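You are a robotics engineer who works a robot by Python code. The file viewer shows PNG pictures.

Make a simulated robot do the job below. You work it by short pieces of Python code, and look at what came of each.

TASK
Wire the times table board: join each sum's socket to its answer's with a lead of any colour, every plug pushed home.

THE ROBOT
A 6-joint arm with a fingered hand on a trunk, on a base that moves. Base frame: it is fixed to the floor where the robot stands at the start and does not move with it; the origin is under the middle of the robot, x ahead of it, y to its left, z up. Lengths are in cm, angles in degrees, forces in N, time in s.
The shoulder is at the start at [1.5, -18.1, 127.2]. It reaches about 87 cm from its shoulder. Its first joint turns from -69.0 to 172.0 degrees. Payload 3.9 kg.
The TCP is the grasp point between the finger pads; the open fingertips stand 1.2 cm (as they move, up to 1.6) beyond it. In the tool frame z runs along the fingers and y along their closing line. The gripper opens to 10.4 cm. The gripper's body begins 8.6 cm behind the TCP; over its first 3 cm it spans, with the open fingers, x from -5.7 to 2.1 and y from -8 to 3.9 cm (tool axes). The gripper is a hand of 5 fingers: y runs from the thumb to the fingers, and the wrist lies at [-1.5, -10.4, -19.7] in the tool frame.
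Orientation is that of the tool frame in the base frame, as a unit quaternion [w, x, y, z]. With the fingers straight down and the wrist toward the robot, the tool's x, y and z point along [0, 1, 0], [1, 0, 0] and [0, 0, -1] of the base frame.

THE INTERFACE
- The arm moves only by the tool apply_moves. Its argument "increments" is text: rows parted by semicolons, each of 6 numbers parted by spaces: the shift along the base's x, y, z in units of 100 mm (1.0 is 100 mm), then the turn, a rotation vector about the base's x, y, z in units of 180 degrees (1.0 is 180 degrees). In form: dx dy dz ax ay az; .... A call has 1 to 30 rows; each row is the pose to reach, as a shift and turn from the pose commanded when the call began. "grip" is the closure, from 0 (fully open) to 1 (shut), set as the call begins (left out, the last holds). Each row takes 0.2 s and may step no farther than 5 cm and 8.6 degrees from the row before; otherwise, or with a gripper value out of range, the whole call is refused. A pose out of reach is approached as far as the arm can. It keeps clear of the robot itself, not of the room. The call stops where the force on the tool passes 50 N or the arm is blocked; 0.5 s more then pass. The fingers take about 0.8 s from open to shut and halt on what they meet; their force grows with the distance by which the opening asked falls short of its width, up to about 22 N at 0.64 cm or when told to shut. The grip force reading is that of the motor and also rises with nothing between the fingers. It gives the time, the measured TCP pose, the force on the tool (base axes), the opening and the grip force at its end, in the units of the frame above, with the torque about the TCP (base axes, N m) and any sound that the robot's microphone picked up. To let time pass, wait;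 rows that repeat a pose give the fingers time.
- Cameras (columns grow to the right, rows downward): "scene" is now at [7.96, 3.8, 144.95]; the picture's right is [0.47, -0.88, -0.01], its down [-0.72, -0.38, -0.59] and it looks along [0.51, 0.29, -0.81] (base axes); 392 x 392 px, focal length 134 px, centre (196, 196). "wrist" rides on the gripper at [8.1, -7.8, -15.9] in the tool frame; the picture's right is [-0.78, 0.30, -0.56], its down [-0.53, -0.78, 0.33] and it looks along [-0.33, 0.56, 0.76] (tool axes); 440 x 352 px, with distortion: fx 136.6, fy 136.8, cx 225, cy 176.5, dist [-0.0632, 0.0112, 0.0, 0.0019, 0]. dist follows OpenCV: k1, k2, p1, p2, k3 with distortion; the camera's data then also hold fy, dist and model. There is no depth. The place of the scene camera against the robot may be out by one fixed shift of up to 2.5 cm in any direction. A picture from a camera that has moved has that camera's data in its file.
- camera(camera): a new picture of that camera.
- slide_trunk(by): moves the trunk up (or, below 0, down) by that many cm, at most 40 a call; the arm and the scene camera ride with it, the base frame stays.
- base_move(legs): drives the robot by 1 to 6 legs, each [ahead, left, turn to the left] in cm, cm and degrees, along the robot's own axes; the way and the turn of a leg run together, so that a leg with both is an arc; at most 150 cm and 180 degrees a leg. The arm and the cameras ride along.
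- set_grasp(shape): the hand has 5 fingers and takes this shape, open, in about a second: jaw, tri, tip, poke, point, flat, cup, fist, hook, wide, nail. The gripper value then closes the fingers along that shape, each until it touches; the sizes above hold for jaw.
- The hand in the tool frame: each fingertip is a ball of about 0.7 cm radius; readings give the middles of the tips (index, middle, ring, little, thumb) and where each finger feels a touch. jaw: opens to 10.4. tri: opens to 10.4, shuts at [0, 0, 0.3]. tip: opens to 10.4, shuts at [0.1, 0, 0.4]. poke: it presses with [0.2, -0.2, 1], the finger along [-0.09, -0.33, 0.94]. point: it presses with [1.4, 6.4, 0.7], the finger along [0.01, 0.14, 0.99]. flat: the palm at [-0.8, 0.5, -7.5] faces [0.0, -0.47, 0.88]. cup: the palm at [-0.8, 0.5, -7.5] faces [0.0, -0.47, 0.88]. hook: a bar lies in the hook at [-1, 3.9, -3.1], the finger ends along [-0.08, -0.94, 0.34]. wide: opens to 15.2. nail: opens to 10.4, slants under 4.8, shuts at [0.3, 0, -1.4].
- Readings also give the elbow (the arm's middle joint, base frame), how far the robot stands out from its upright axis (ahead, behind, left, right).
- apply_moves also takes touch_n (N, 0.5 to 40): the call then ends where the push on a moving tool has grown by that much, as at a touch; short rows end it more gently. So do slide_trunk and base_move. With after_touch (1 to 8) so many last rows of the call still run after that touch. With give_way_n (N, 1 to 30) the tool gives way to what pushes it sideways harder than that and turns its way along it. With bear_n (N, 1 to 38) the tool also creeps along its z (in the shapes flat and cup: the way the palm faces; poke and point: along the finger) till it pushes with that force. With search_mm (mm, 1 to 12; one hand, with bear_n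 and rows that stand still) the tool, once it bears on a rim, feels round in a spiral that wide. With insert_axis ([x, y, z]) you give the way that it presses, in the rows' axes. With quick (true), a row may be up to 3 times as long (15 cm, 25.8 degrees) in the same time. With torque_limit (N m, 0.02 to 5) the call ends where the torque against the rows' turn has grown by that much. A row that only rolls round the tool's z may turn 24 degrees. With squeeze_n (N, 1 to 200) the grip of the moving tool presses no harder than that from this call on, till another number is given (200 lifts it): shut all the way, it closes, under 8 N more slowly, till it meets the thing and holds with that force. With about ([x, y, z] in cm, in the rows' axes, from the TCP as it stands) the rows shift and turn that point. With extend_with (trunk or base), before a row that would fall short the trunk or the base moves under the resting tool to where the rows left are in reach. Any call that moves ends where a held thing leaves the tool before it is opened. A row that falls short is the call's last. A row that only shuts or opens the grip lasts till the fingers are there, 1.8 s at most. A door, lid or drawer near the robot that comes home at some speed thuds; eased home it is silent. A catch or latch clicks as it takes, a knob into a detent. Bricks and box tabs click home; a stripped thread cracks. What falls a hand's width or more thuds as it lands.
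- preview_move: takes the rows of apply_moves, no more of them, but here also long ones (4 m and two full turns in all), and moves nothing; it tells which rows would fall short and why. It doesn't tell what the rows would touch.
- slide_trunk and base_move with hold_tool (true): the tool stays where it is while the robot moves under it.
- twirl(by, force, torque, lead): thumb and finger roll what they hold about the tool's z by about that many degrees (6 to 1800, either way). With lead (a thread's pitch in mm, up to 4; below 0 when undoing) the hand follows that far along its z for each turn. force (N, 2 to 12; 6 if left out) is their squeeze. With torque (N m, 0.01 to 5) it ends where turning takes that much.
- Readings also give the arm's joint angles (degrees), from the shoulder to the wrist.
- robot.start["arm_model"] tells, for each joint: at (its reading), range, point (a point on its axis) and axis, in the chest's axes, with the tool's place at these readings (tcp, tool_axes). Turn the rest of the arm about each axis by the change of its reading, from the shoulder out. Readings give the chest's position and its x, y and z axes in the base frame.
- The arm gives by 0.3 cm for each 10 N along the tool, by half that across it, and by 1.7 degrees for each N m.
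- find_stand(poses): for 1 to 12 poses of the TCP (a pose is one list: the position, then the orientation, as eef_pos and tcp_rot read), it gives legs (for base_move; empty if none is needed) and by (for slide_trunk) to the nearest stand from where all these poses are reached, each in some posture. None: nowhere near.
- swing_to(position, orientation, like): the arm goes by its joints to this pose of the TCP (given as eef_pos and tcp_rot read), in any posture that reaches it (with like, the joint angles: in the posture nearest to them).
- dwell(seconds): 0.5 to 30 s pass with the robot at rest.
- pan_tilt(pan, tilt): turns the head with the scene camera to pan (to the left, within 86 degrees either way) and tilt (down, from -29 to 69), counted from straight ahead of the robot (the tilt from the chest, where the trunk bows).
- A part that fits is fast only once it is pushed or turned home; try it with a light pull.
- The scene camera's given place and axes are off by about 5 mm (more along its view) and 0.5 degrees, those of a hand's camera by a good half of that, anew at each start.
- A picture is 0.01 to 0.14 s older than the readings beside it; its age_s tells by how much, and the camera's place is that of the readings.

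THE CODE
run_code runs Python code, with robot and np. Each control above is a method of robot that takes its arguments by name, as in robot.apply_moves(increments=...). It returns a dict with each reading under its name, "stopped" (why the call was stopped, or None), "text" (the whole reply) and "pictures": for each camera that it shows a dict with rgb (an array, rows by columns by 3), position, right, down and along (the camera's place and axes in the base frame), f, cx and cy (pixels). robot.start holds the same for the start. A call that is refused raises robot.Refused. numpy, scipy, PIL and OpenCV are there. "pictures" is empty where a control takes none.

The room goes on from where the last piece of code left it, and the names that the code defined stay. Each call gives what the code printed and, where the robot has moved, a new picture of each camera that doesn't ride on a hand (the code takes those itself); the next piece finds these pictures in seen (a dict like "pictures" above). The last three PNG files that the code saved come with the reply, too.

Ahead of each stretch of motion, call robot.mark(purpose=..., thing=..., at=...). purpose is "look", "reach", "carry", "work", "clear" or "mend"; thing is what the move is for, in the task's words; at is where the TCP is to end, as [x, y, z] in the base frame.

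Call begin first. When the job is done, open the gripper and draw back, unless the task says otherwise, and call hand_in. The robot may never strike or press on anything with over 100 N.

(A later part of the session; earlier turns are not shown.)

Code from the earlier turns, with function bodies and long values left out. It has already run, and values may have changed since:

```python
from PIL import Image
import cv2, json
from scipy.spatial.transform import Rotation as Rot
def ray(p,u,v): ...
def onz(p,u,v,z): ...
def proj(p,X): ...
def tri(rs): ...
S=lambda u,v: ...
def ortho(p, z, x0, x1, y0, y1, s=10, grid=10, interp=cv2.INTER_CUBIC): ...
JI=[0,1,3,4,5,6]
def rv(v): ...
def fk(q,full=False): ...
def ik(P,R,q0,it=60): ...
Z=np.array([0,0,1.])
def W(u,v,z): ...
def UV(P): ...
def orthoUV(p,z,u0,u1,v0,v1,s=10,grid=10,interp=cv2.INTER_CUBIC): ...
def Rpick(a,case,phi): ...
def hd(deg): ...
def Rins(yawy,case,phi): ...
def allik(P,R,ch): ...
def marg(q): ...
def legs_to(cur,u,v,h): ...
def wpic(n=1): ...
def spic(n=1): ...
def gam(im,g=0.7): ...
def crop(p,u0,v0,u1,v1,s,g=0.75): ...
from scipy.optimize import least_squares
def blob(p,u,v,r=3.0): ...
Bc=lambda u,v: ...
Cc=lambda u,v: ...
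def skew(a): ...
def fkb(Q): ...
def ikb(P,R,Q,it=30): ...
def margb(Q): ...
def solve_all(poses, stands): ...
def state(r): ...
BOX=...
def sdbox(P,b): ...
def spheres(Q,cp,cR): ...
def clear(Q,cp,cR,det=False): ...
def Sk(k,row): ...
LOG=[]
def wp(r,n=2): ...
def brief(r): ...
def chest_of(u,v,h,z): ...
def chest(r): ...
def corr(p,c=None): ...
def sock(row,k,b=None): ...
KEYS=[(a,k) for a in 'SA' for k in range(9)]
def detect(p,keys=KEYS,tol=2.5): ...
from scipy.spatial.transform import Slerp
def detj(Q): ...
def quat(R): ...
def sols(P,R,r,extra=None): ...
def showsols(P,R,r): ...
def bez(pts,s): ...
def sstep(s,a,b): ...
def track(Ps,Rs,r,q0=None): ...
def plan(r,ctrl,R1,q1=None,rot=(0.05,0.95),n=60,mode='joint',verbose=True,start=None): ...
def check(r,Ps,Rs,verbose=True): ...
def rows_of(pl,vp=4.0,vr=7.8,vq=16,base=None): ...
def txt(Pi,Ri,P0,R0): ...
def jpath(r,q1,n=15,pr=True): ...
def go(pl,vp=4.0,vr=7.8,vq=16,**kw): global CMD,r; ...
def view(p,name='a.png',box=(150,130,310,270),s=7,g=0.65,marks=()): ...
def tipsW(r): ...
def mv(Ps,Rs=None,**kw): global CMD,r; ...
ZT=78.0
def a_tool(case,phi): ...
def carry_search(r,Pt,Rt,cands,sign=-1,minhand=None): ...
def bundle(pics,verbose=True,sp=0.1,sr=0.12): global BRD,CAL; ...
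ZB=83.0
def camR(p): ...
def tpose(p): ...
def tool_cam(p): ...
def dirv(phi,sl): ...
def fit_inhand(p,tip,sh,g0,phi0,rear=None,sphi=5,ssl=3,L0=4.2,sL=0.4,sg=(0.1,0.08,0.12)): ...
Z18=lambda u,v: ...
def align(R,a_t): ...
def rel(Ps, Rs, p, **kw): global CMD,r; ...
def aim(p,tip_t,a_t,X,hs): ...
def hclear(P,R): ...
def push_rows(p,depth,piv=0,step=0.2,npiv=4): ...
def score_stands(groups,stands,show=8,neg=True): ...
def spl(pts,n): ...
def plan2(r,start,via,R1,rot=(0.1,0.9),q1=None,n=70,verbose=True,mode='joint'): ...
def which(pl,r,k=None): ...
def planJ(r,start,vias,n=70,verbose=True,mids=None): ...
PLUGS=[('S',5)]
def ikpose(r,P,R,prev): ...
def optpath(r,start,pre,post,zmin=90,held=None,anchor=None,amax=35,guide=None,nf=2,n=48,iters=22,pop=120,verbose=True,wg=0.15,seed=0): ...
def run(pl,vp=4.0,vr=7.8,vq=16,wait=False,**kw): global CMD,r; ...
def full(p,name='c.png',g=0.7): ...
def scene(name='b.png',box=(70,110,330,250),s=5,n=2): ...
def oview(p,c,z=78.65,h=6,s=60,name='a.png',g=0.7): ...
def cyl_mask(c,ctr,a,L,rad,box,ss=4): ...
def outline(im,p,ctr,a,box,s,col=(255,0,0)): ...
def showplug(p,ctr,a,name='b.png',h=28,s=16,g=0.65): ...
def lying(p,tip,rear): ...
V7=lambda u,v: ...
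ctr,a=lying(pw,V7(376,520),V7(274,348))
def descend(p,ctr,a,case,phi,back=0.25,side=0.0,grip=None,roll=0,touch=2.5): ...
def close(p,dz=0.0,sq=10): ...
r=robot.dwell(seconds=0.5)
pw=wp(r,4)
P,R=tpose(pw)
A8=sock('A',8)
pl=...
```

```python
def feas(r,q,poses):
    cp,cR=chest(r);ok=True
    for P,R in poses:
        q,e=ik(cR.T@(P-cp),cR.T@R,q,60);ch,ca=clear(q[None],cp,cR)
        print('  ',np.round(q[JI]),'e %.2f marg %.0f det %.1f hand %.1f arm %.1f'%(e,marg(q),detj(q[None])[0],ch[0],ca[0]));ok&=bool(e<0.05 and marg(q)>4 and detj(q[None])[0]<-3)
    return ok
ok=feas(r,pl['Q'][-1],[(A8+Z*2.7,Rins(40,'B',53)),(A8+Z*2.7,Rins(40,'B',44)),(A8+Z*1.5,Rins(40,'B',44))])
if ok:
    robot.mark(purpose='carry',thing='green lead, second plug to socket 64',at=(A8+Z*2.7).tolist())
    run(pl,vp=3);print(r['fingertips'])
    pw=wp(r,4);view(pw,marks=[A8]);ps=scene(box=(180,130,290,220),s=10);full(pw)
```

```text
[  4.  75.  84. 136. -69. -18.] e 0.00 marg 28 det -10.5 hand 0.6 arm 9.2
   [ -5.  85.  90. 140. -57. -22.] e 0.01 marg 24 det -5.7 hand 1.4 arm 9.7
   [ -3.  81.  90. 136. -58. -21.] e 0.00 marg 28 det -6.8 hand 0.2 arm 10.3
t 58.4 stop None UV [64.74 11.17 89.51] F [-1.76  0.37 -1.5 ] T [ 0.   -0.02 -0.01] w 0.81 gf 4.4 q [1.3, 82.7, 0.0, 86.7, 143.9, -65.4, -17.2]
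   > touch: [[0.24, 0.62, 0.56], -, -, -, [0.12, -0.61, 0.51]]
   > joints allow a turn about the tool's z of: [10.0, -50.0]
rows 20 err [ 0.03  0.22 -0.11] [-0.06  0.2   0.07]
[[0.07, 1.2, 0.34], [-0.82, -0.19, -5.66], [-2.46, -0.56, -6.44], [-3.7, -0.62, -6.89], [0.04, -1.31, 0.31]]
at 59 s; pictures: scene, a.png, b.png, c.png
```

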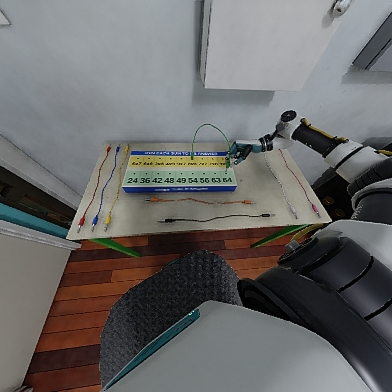

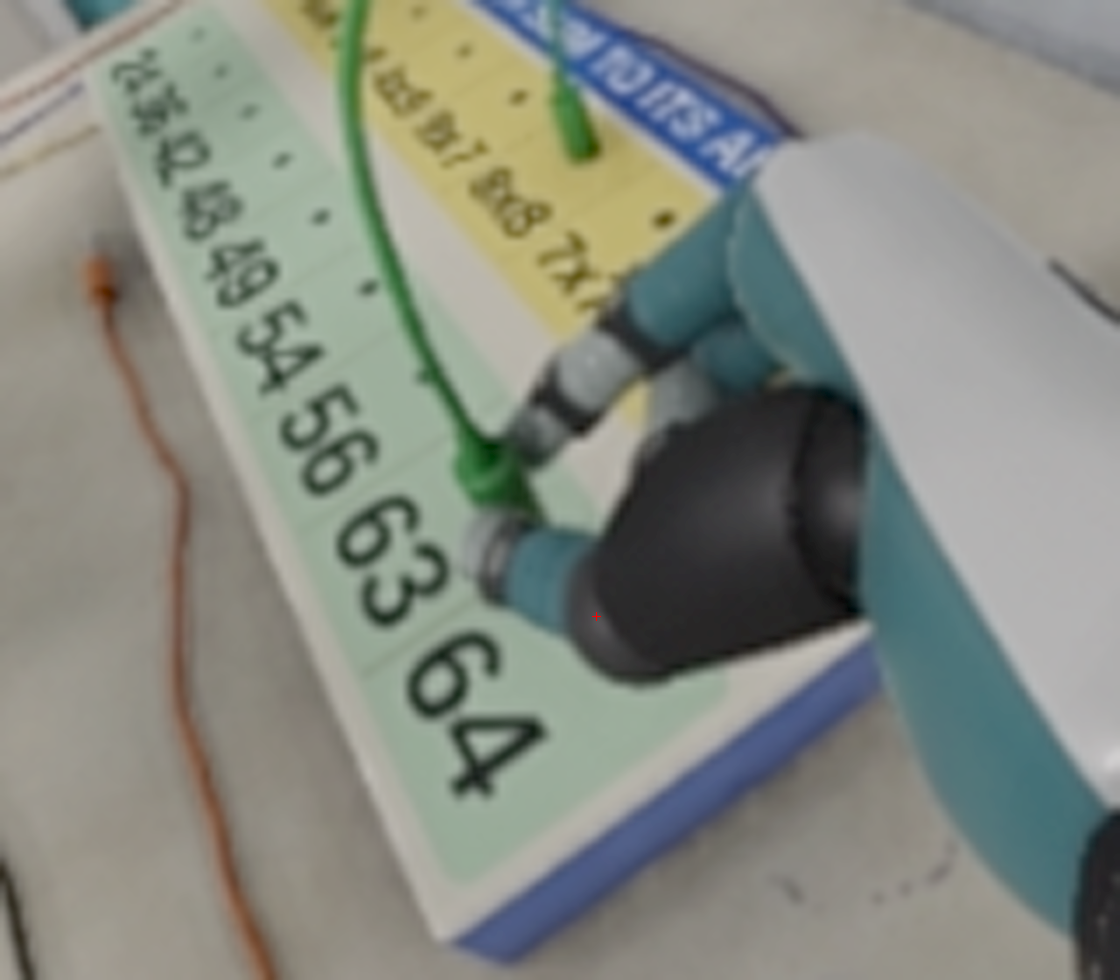

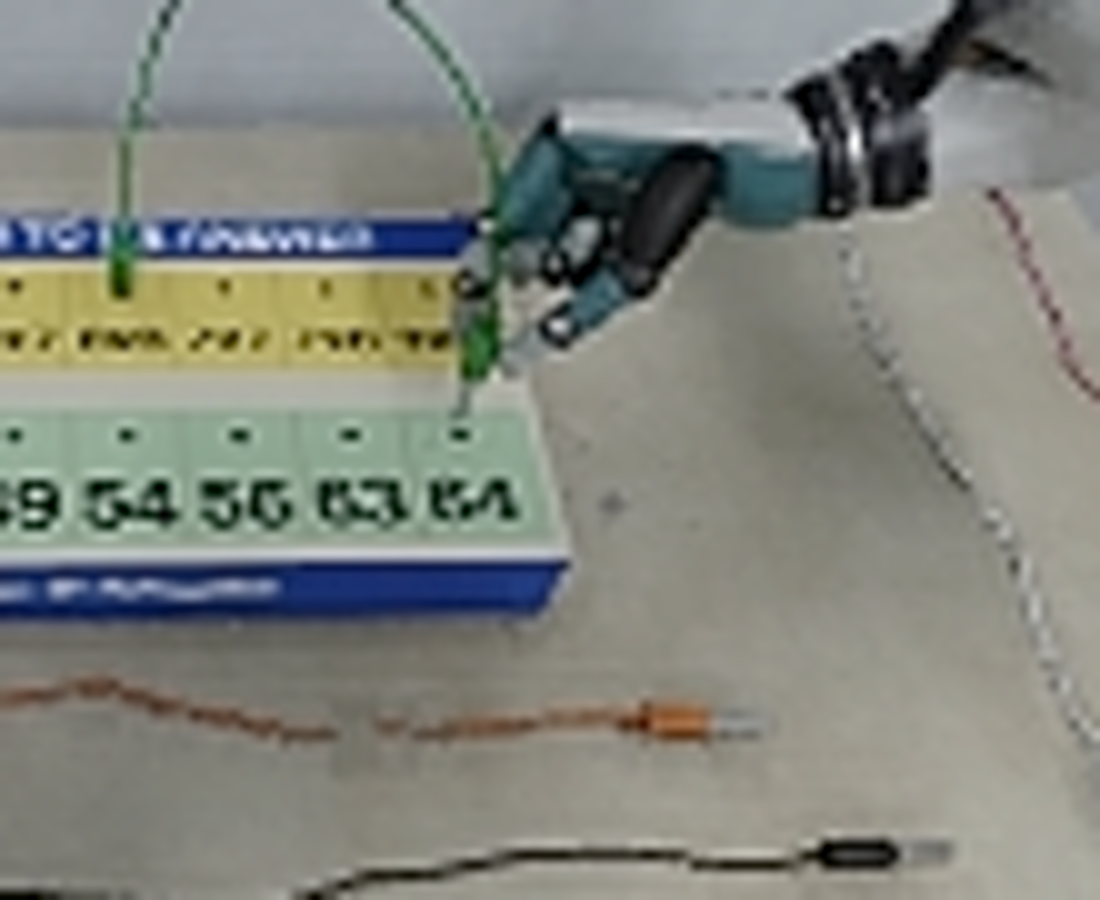

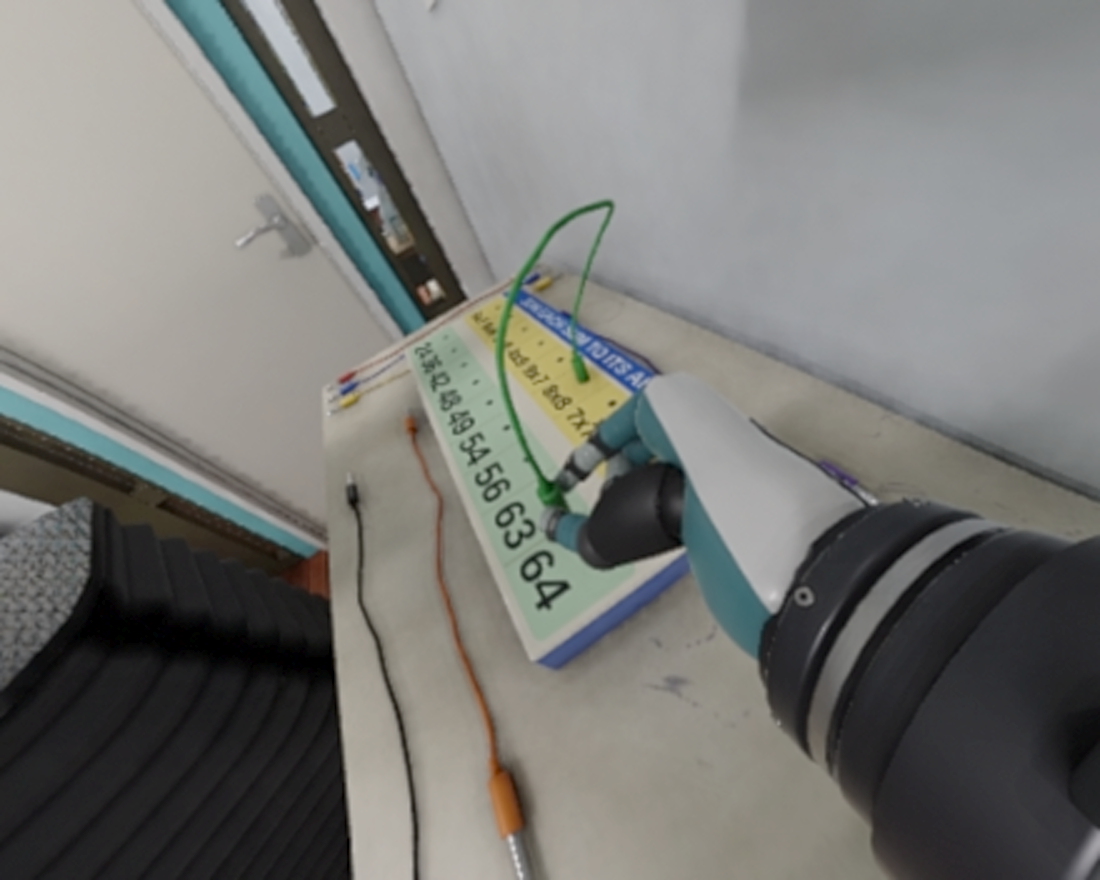

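```python
pw['obs']=detect(pw,tol=3);print(pw['obs'].keys());bundle(LOG)
P,R=tpose(pw)
g=np.array([0.18,0,0.53]);at=dirv(-53,0)
ctr=P+R@(g+at*0.35);a=R@at
im,box=showplug(pw,ctr,a,name='a.png',h=22,s=20)
def fit_scene(ps,keys=KEYS):
    ob={}
    for it in range(2):
        c=corr(ps,SC)
        for k in keys:
            if k in PLUGS: continue
            u,v=proj(c,sock(*k))[0];b=blob(ps,u,v,2.0)
            if b is not None and b[2]>0.3 and np.hypot(b[0]-u,b[1]-v)<(3 if it==0 else 1.0): ob[k]=b[:2]
            elif k in ob: del ob[k]
        f=lambda x:np.r_[(proj(corr(ps,x),[sock(*k) for k in ob])-np.array(list(ob.values()))).ravel()/0.3,x[:3]/1.5,x[3:]/0.5]
        s=least_squares(f,SC,loss='soft_l1');SC[:]=s.x
    print('scene cal',SC,len(ob),np.sqrt(np.mean(s.fun[:-6]**2))*0.3)
SC=np.zeros(6)
print(proj(ps,sock('A',8)),(180+461/10-.5,130+434/10-.5))
```

```text
dict_keys([('S', 3), ('S', 4), ('A', 3), ('A', 4)])
CAL [-0.04  0.2  -0.34 -0.31 -0.12 -0.35] BRD [75.294, 52.102, 83.157, -1.567, 5.183, 9.469] rms px 0.08513577518527994 sd [0.09 0.09 0.15 0.11 0.08 0.1  0.11 0.14 0.12 0.13 0.02 0.04]
[[ 0.07  0.01 -0.04 -0.02  0.05  0.1 ]
 [ 0.01 -0.03 -0.02  0.03 -0.01 -0.02]
 [-0.1  -0.04  0.   -0.02 -0.08  0.02]
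 [ 0.01  0.03  0.03  0.01 -0.03 -0.02]
 [-0.01  0.05 -0.04 -0.03  0.06 -0.06]
 [ 0.01 -0.01  0.03  0.    0.01 -0.05]]
[[223.84 171.09]] (225.6, 172.9)
at 59 s; pictures: a.png
```

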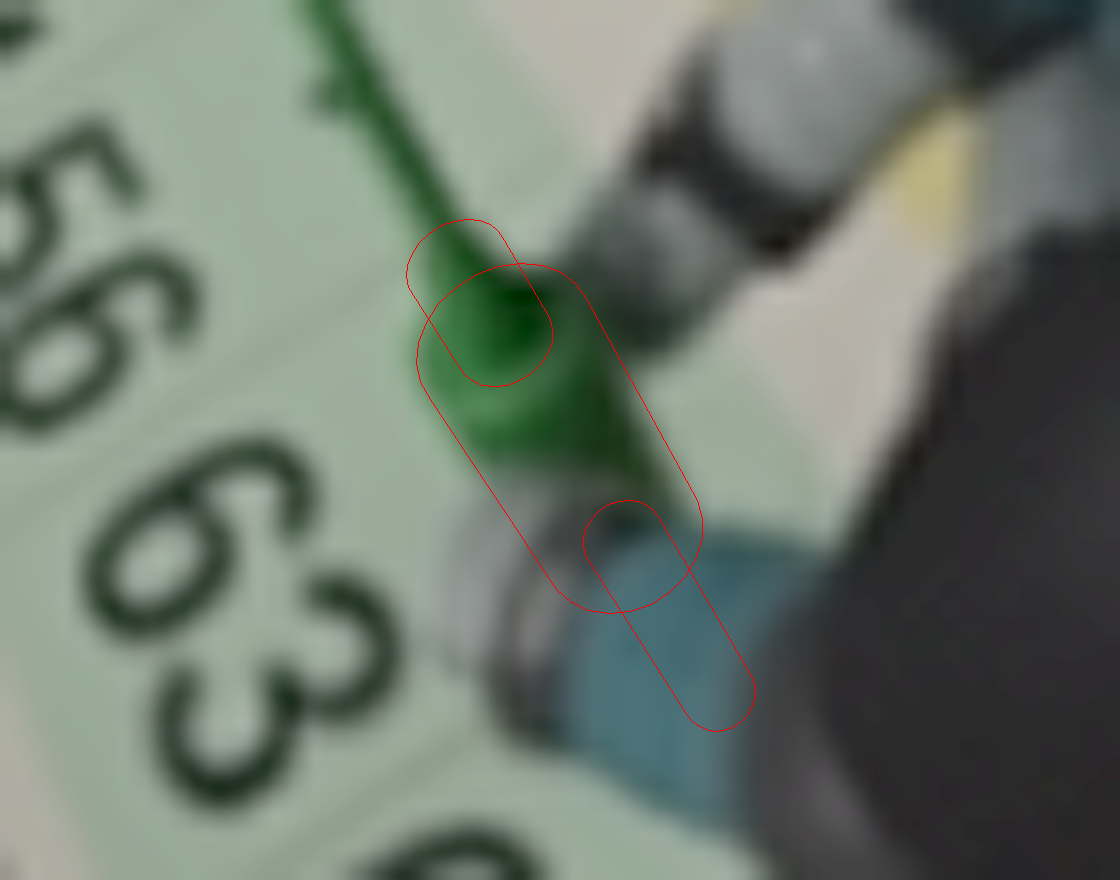

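```python
SC=np.array([-0.8,-0.8,0,0,0,0.]);ps=spic(4);fit_scene(ps)
def sview(ps,ctr,a,marks=(),name='b.png',h=14,s=32):
    c=corr(ps,SC);u,v=np.round(proj(c,ctr+a*2)[0]).astype(int);box=np.array([u-h-3,v-h,u+h+3,v+h]);im=crop(ps,*box,s,0.8).copy()
    for cc,L,rad in ((ctr,2.9,0.65),(ctr+a*2.9,2.9,0.3)):
        cv2.polylines(im,[cv2.convexHull(((cyl_mask(c,cc,a,L,rad,box)-box[:2]+.5)*s).astype(np.int32))],True,(255,0,0),1)
    for X in marks: cv2.drawMarker(im,tuple(((proj(c,X)[0]-box[:2]+.5)*s).astype(int).tolist()),(255,0,0),cv2.MARKER_CROSS,15,1)
    Image.fromarray(im).save(name)
A8=sock('A',8)
sview(ps,ctr,a,[A8,sock('A',7),sock('S',8)]);print('tip',UV(ctr+a*4.35),'socket',UV(A8))
```

```text
scene cal [-0.56 -0.94  1.   -0.    0.06 -0.26] 17 0.09099496100672427
tip [64.36 11.37 84.61] socket [64.69 10.91 83.16]
at 59 s; pictures: b.png
```

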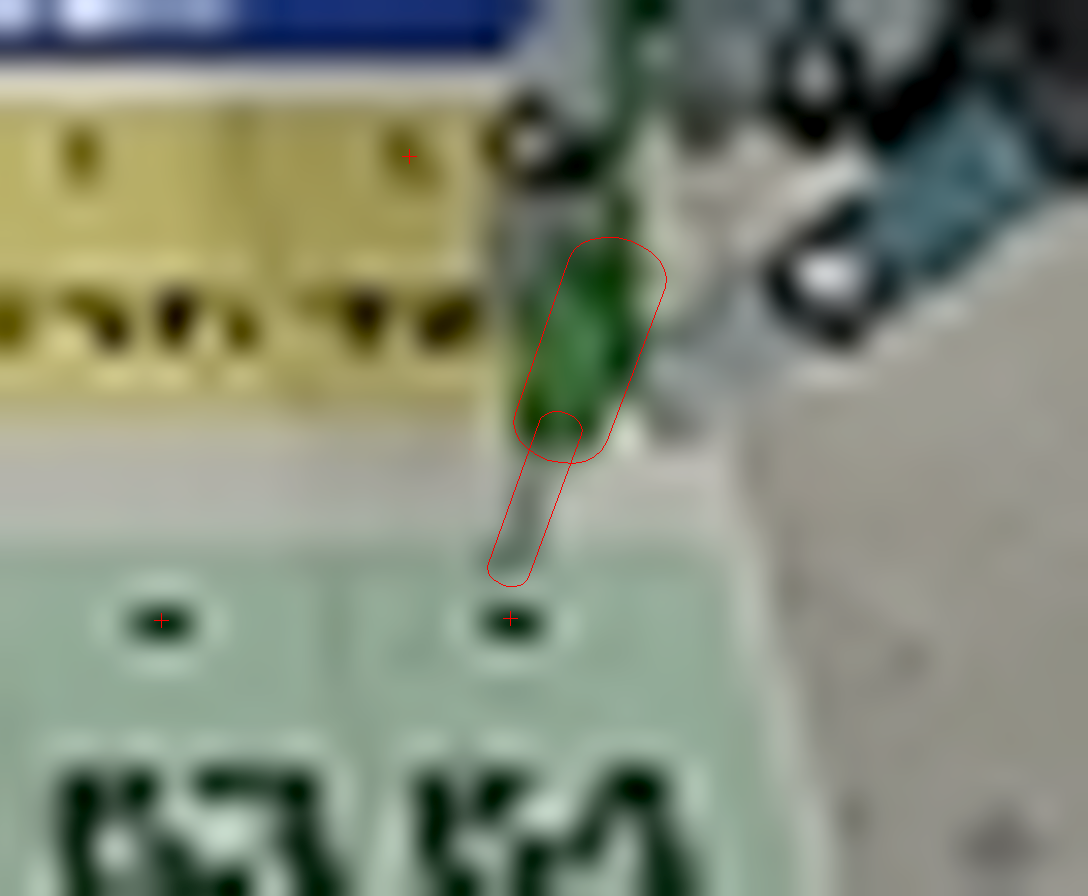

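```python
def insert(p,tip_t,a_t,X,depth=2.3,touch=3.5):
    P,R=tpose(p);t0=P+R@tip_t;h0=t0[2]-X[2];d=np.linalg.norm((t0-X)[:2]);ang=np.degrees(np.arccos(-(R@a_t)[2]))
    n=int(max(2,np.ceil(np.hypot(d,h0-0.8)/0.5),np.ceil(ang/3)))
    hs=[(1-(1-i/n)**1.5,h0+(0.8-h0)*i/n) for i in range(1,n+1)]+[(1,h) for h in (0.55,0.35,0.2,0.05,-0.1,-0.25,-0.4,-0.6)]+[(1,-h) for h in np.arange(0.85,depth+.01,0.25)]
    Ps,Rs=aim(p,tip_t,a_t,X,hs)
    rel(Ps,Rs,p,touch_n=touch)
    q=wp(r,3);P,R=tpose(q);print('tip - socket',UV(P+R@tip_t-X));return q
tip_t=g+at*4.7;a_t=at;X=A8
robot.mark(purpose='work',thing='green lead, second plug into socket 64',at=(X+Z*1.8).tolist())
pw=insert(pw,tip_t,a_t,X)
P,R=tpose(pw);ctr=P+R@(g+at*0.35);a=R@at
showplug(pw,ctr,a,name='a.png',h=22,s=20);ps=spic(3);sview(ps,ctr,a,[X])
```

```text
t 62.0 stop stopped in row 15: the force on the tool changed by as much as was asked; the commanded pose now lies on the row's line, as far along as the tool got UV [65.08 10.51 86.67] F [ 0.33 -0.71 -0.8 ] T [0. 0. 0.] w 0.84 gf 8.4 q [4.4, 76.2, 0.0, 84.3, 136.8, -68.3, -16.8]
   > touch: [[0.19, 0.55, 0.56], -, -, -, [0.1, -0.78, 0.43]]
   > joints allow a turn about the tool's z of: [30.0, -50.0]
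   > stopped in row 15: the force on the tool changed by as much as was asked; the commanded pose now lies on the row's line, as far along as the tool got
tip - socket [ 0.1  -0.01 -1.43]
at 62 s; pictures: scene, a.png, b.png
```

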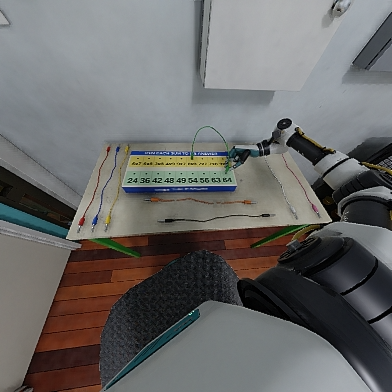

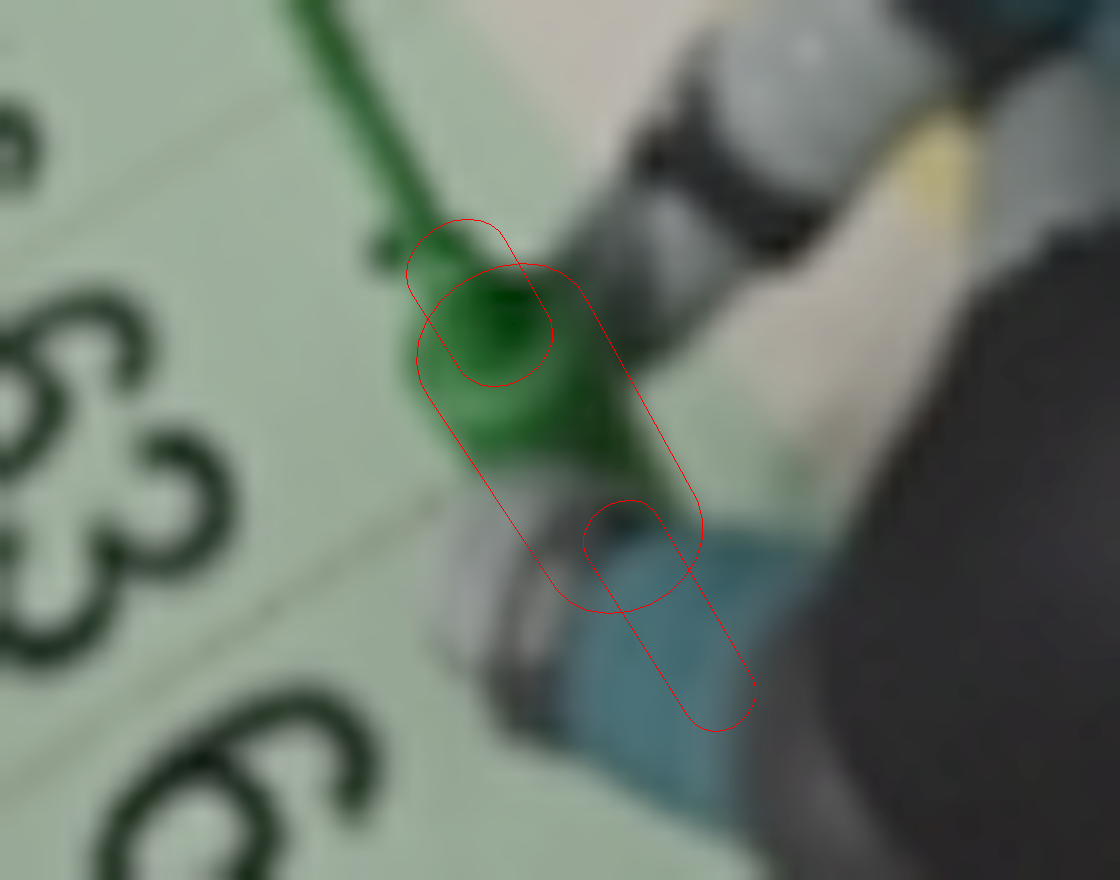

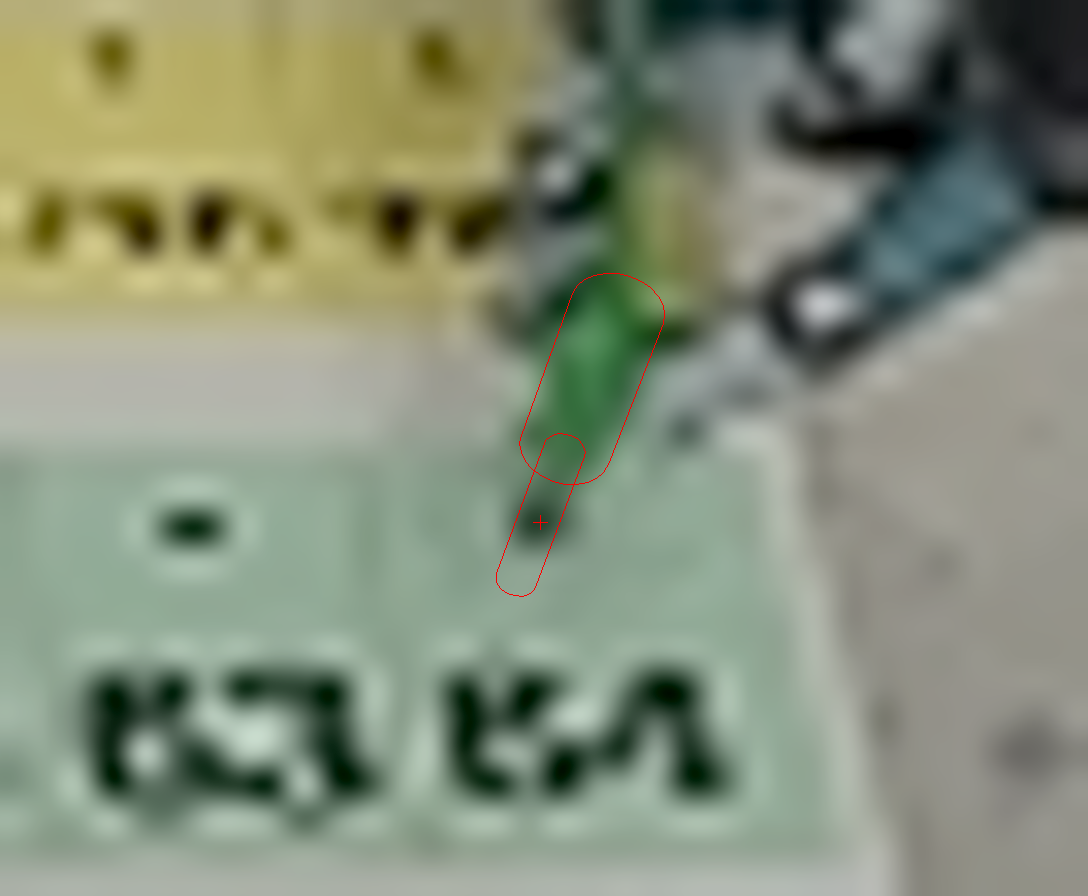

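```python
def regrip(p,X,sh,dphi=0,hg=2.0,deep=0.05,grip=0.8,yaw=0):
    # sh: height of the plug's shoulder over the board; dphi: turn about the tool's y
    P,R=tpose(p);R1=rv(Z*np.radians(yaw))@R@rv([0,np.radians(dphi),0])
    Pt=X+Z*(sh+hg)-R1@np.array([0,0,deep]);n=int(max(2,np.ceil(np.hypot(dphi,yaw)/5)))
    sl=Slerp([0,1],Rot.from_matrix([R,R1]))
    print('shift',UV(Pt-P),'clear at home',hclear(Pt-Z*(sh+0.4),R1)[0].round(1))
    rel([P]+[P+(Pt-P)*i/n for i in range(1,n+1)],[R]+[sl(i/n).as_matrix() for i in range(1,n+1)],p,grip=grip)
    q=wp(r,2);P,R=tpose(q);print('axis in tool',R.T@(X+Z*(P[2]-X[2])-P),'height',P[2]-X[2]);return q
def press(p,sh,extra=1.8,touch=22,corr_xy=None):
    P,R=tpose(p);tot=sh+extra;n=int(np.ceil(tot/0.25));c=np.zeros(3) if corr_xy is None else corr_xy
    rel([P]+[P+c-Z*tot*i/n for i in range(1,n+1)],[R]*(n+1),p,grip=1.0,squeeze_n=200,touch_n=touch)
    q=wp(r,2);print('TCP',UV(tpose(q)[0]));return q
def pull(p,extra=3.0):
    P,R=tpose(p);Fz=r['contact_force'][2];tot=(max(Fz,0)+extra)*0.094
    rel([P+Z*tot*s for s in (0.35,0.7,0.9,1)],[R]*4,p)
    q=wp(r,2);print('TCP',UV(tpose(q)[0]));return q
def standing(p,X,sh,name='a.png',h=22,s=20):
    return showplug(p,X+Z*(sh+1.45),-Z,name=name,h=h,s=s)
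R1=R@rv([0,np.radians(-9),0]);print(np.degrees(np.arccos(-R[2,2])),np.degrees(np.arccos(-R1[2,2])))
assert R1[2,2]<R[2,2]
pw=regrip(pw,X,1.45,dphi=-9,hg=2.1)
standing(pw,X,1.45)
```

```text
52.77767050836221 43.77774710928248
shift [-0.4   0.38  0.14] clear at home [ 2.9  5.3  3.3  5.6  1.8  0.9  0.5  2.1  5.9  7.5  7.7 11.1 16.3]
t 63.8 stop None UV [64.75 11.   86.96] F [-0.45  0.64  0.3 ] T [-0.02 -0.   -0.04] w 2.26 gf 0.1 q [-7.0, 89.2, 0.0, 91.8, 144.9, -54.4, -23.9]
   > joints allow a turn about the tool's z of: [0.0, -60.0]
axis in tool [-0.03 -0.07 -0.03] height 3.614527305526579
at 64 s; pictures: scene, a.png
```

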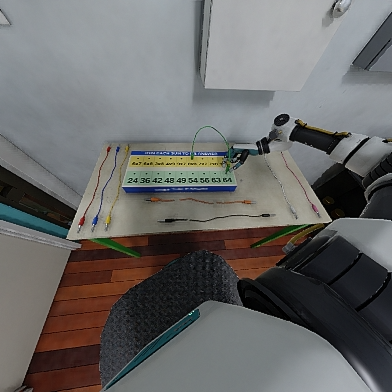

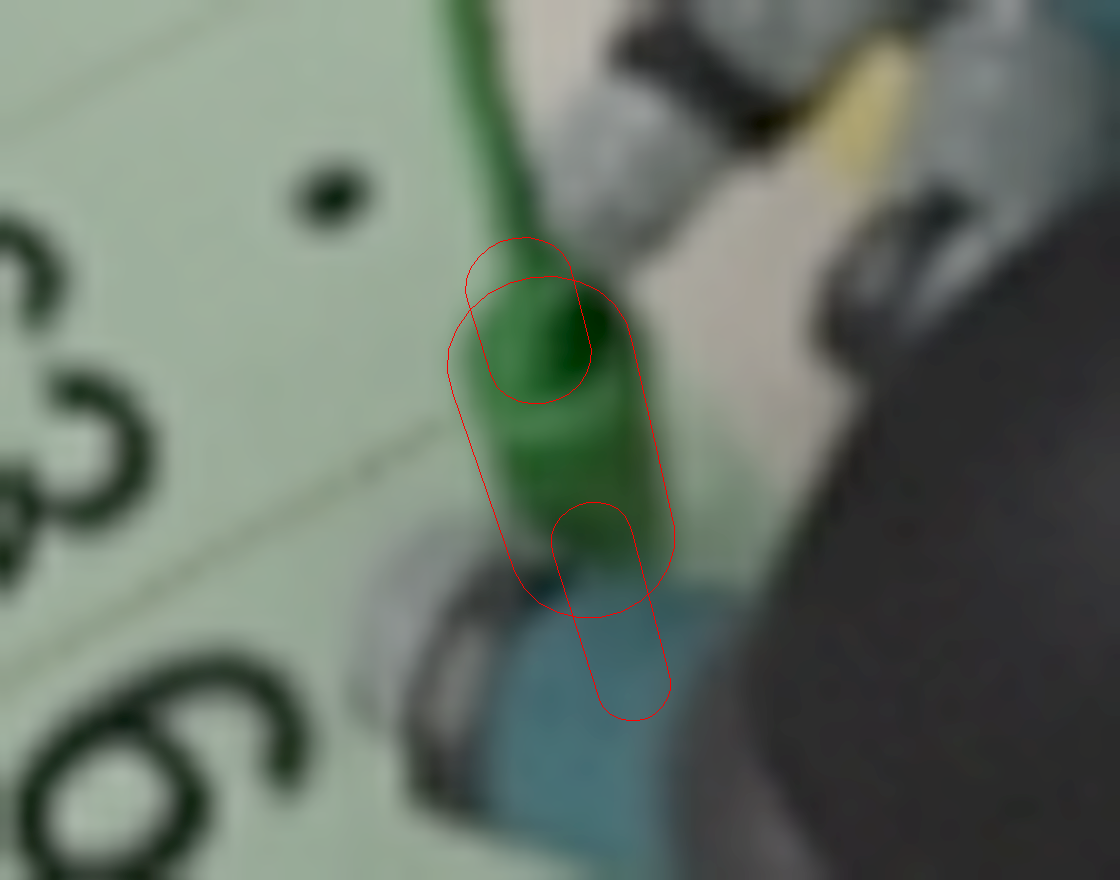

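```python
pw=press(pw,1.45)
standing(pw,X,0)
if 'snap' in r['text']:
    pw=pull(pw)
ps=spic(3);sview(ps,X+Z*1.45,-Z,[X])
```

```text
t 67.9 stop None UV [64.43 11.5  84.09] F [-8.34  5.96 12.1 ] T [ 0.02 -0.1  -0.01] w 0.82 gf 22.2 q [-2.9, 80.2, 0.0, 91.3, 134.4, -57.5, -20.2]
   > touch: [[0.04, 0.34, -0.26], -, -, -, [0.33, -0.62, -0.61]]
   > joints allow a turn about the tool's z of: [10.0, -60.0]
   > heard: snap
TCP [64.35 11.3  84.01]
t 69.2 stop None UV [64.34 11.4  84.67] F [-6.97  5.28 -4.7 ] T [-0.06  0.02 -0.04] w 0.51 gf 22.2 q [-5.4, 83.8, 0.0, 92.1, 138.8, -55.2, -21.7]
   > touch: [[0.07, 0.32, -0.52], -, -, -, [-0.01, -0.44, -0.55]]
   > joints allow a turn about the tool's z of: [10.0, -60.0]
TCP [64.26 11.4  84.56]
at 69 s; pictures: scene, a.png, b.png
```

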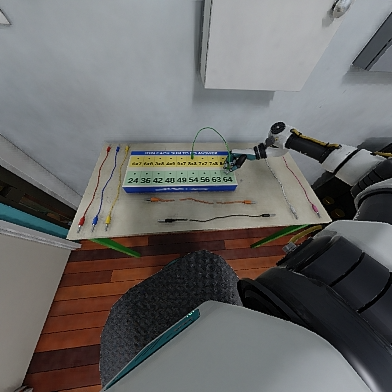

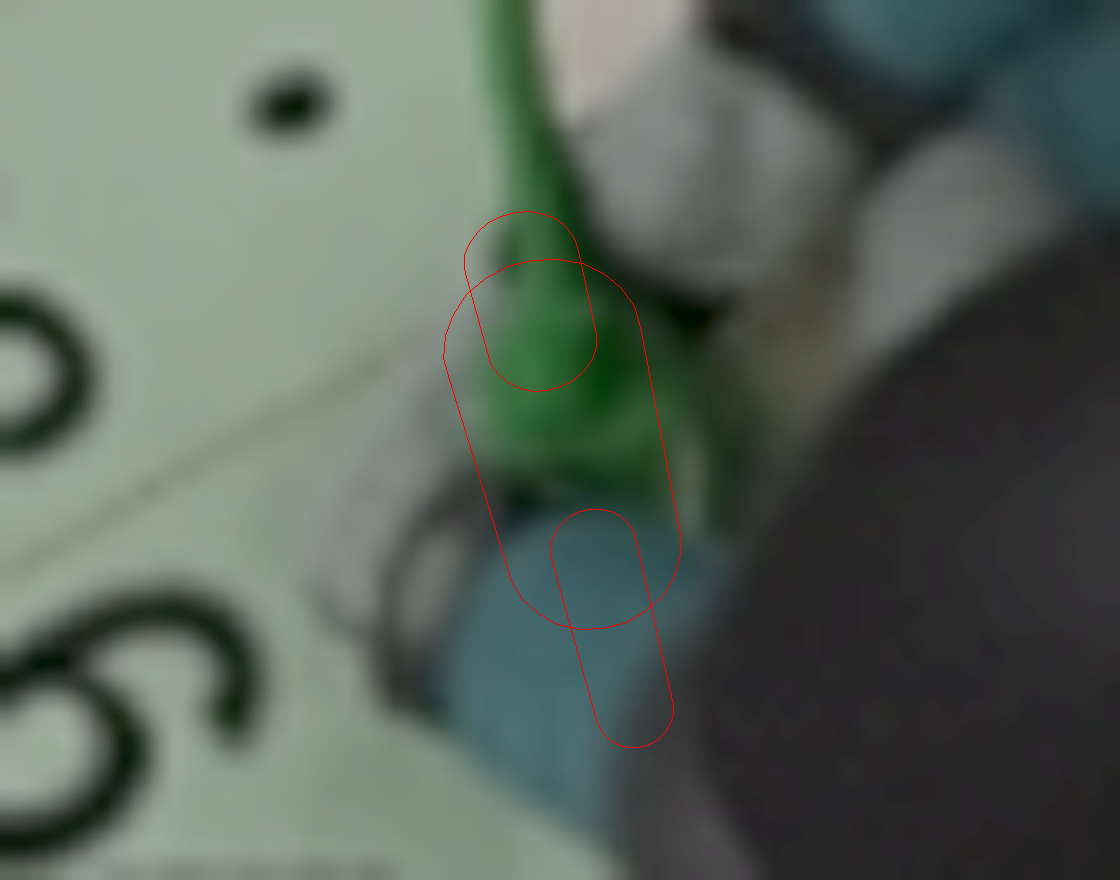

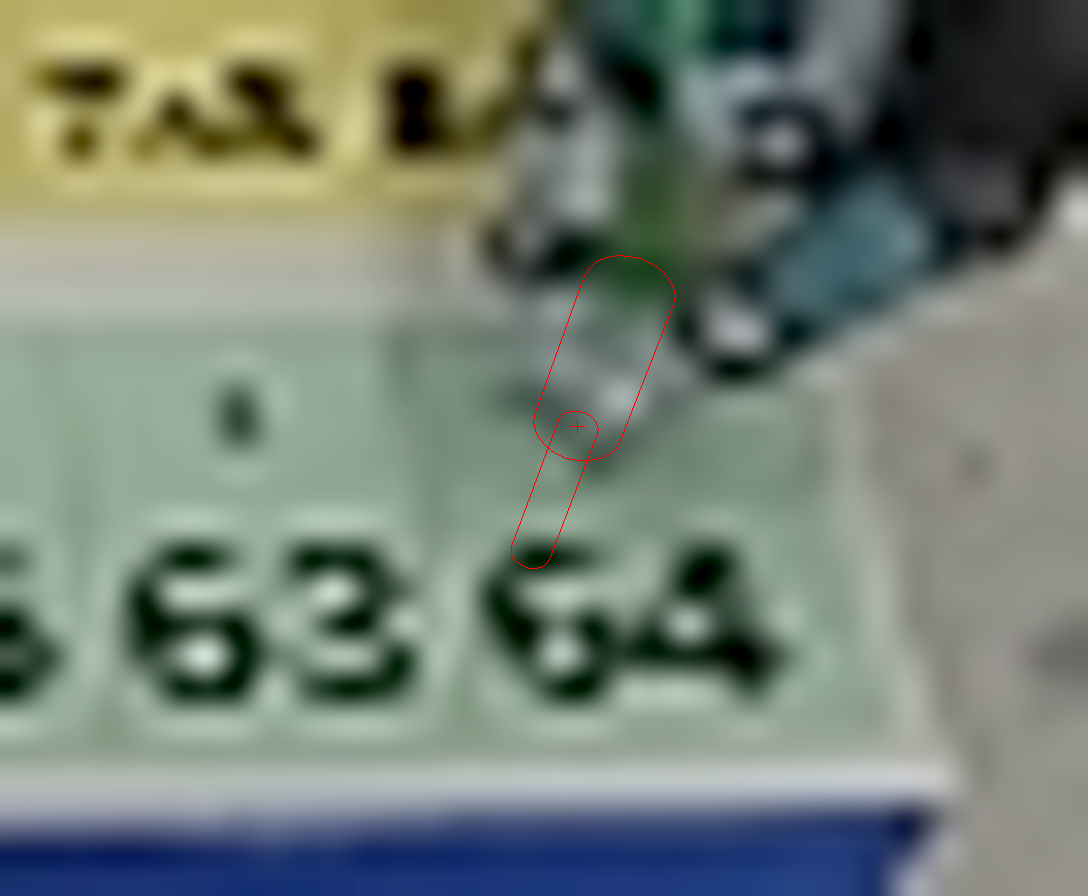

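```python
PLUGS=[('S',5),('A',8)]
ps=spic(3);P,R=tpose(pw);c=corr(ps,SC);q=dict(c);q['position']=R.T@(c['position']-P)
for k in ('right','down','along'): q[k]=R.T@c[k]
print('view dir in tool',-q['position']/np.linalg.norm(q['position']))
def toolplane(q,x0):
    M=np.array([[0,0,1.],[0,1,0],[-1,0,0]]);w=dict(q)
    for k in ('position','right','down','along'): w[k]=M@q[k]
    return gam(ortho(w,-x0,-16,3,-12,7,s=30,grid=2),0.6)
Image.fromarray(np.hstack([toolplane(q,0.3),toolplane(tool_cam(LOG[4]),0.3)])).save('a.png')
ps=scene()
```

```text
view dir in tool [-0.96  0.28  0.08]
at 69 s; pictures: a.png, b.png
```

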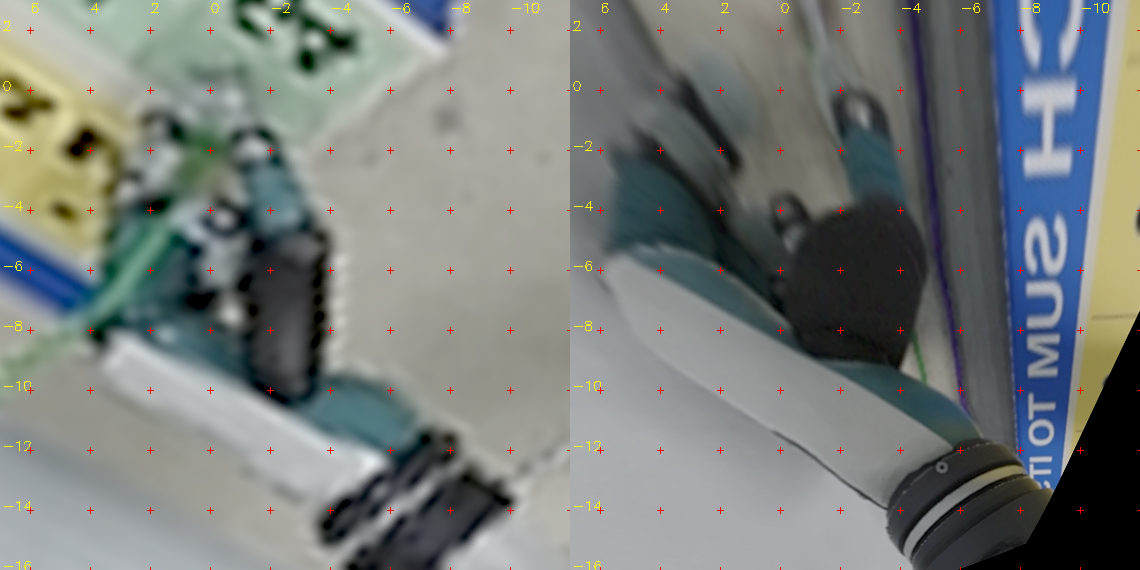

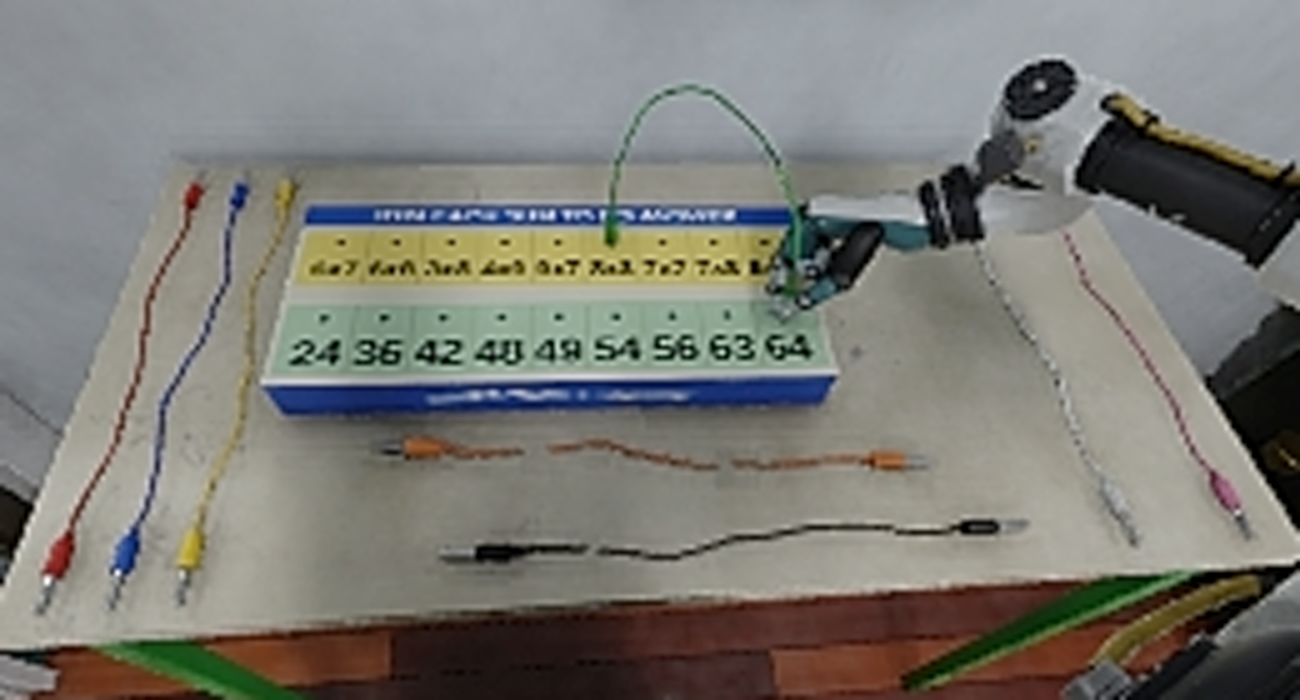

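```python
HS=np.array([[0.6,2.6,-2,.9],[1,2.8,-5.8,1.3],[0.2,-2.5,-3.5,0.9],[0.4,-2.9,-6.3,1.5],[-1.1,2.8,-2,.8],[-2.8,2.7,-2.4,.8],[-4.3,2.3,-3.3,.8],[-4.3,2,-6.5,1.5],[-4,-1.5,-10,1.8],[.3,-1.5,-10,2],[-1.5,-4.5,-12,3.5],[-1.5,-7.1,-15.3,4],[-3.2,-0.7,-6.2,1.2],[8.5,-8.5,-16.8,2.7]])
BOX['board']=[57.8,80.0,6.8,56.3,70,83.1];BOX['wall'][0]=94.5
def plugclear(Q,cp,cR):
    h,hr,A,ar=spheres(Q,cp,cR);X=np.concatenate([h,A],1);rr=np.r_[hr,ar]
    pl_=np.array([UV(sock(*k)) for k in PLUGS])
    dxy=np.linalg.norm(X[:,:,None,:2]-pl_[:,:2],axis=-1)
    return np.hypot(np.maximum(dxy-0.65,0),np.maximum(X[...,2:3]-(ZB+3.9),0))-rr[:,None]
def showsols(P,R,r,st=None,skip=None):
    rr=r
    if st is not None:
        cp,cR=chest_of(*st);rr=dict(r);rr['chest position']=cp;rr['chest axes']=cR.T
    cp,cR=chest(rr);ss=[q for q in sols(P,R,rr) if detj(q[None])[0]<0 and q[5]<0]
    for q in ss:
        ch,ca=clear(q[None],cp,cR);d=plugclear(q[None],cp,cR)[0];i,k=np.unravel_index(d.argmin(),d.shape)
        print('   ',np.round(q[JI]).astype(int),'marg %.0f det %.1f hand %.1f arm %.1f plug %.1f'%(marg(q),detj(q[None])[0],ch[0],ca[0],d.min()),PLUGS[k],'part',i)
    if not ss: print('    none')
    return ss
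for phi in (60,65,70,75):
    for d in (270,262):
        print(phi,d,end='');showsols(W(83.9,5.1,79.27),Rpick(hd(d),'B',phi),r)
for y in (0,15,30):
    print('ins',y,end='');showsols(sock('S',8)+Z*3.6,Rins(y,'B',68),r);showsols(sock('S',8)+Z*1.6,Rins(y,'B',45),r)
```

```text
60 270    [ 38  24  71 -15 -73   8] marg 42 det -26.7 hand 0.2 arm 2.2 plug 1.8 ('A', 8) part 18
60 262    [ 41  22  65 -21 -76  15] marg 39 det -28.0 hand 0.6 arm 2.3 plug 1.5 ('S', 5) part 16
65 270    [ 37  26  73  -8 -74   9] marg 41 det -25.9 hand 0.5 arm 2.8 plug 1.7 ('A', 8) part 18
65 262    [ 40  24  68 -15 -76  16] marg 39 det -27.2 hand 0.7 arm 2.8 plug 2.1 ('A', 8) part 18
70 270    [ 37  28  74  -2 -74  10] marg 41 det -24.9 hand 0.5 arm 3.4 plug 1.9 ('A', 8) part 18
70 262    [ 39  26  70  -8 -76  17] marg 39 det -26.3 hand 0.7 arm 3.3 plug 1.9 ('A', 8) part 18
75 270    [ 36  31  75   5 -74  12] marg 41 det -23.9 hand 0.6 arm 4.0 plug 2.4 ('A', 8) part 18
75 262    [ 38  28  72  -2 -76  19] marg 39 det -25.2 hand 0.7 arm 3.7 plug 2.1 ('A', 8) part 18
ins 0    [ -7  79  84 162 -30 -14] marg 2 det -5.5 hand 0.4 arm 8.0 plug 6.3 ('A', 8) part 2
    [-21  96 100 135  -9  12] marg 29 det -0.7 hand 0.6 arm 13.6 plug 5.9 ('A', 8) part 2
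ins 15    [ 14  65  72 134 -59  -4] marg 30 det -13.0 hand 0.1 arm 8.1 plug 7.4 ('A', 8) part 2
    [  6  71  89 111 -46   8] marg 53 det -7.5 hand 0.4 arm 10.7 plug 6.7 ('A', 8) part 2
ins 30    [ 38  54  49 116 -89  -9] marg 26 det -14.4 hand 0.1 arm 5.3 plug 8.4 ('A', 8) part 2
    [ 25  59  74 105 -74  -6] marg 41 det -15.4 hand 0.2 arm 5.8 plug 7.6 ('A', 8) part 2
at 69 s; pictures: none, as the robot has not moved
```

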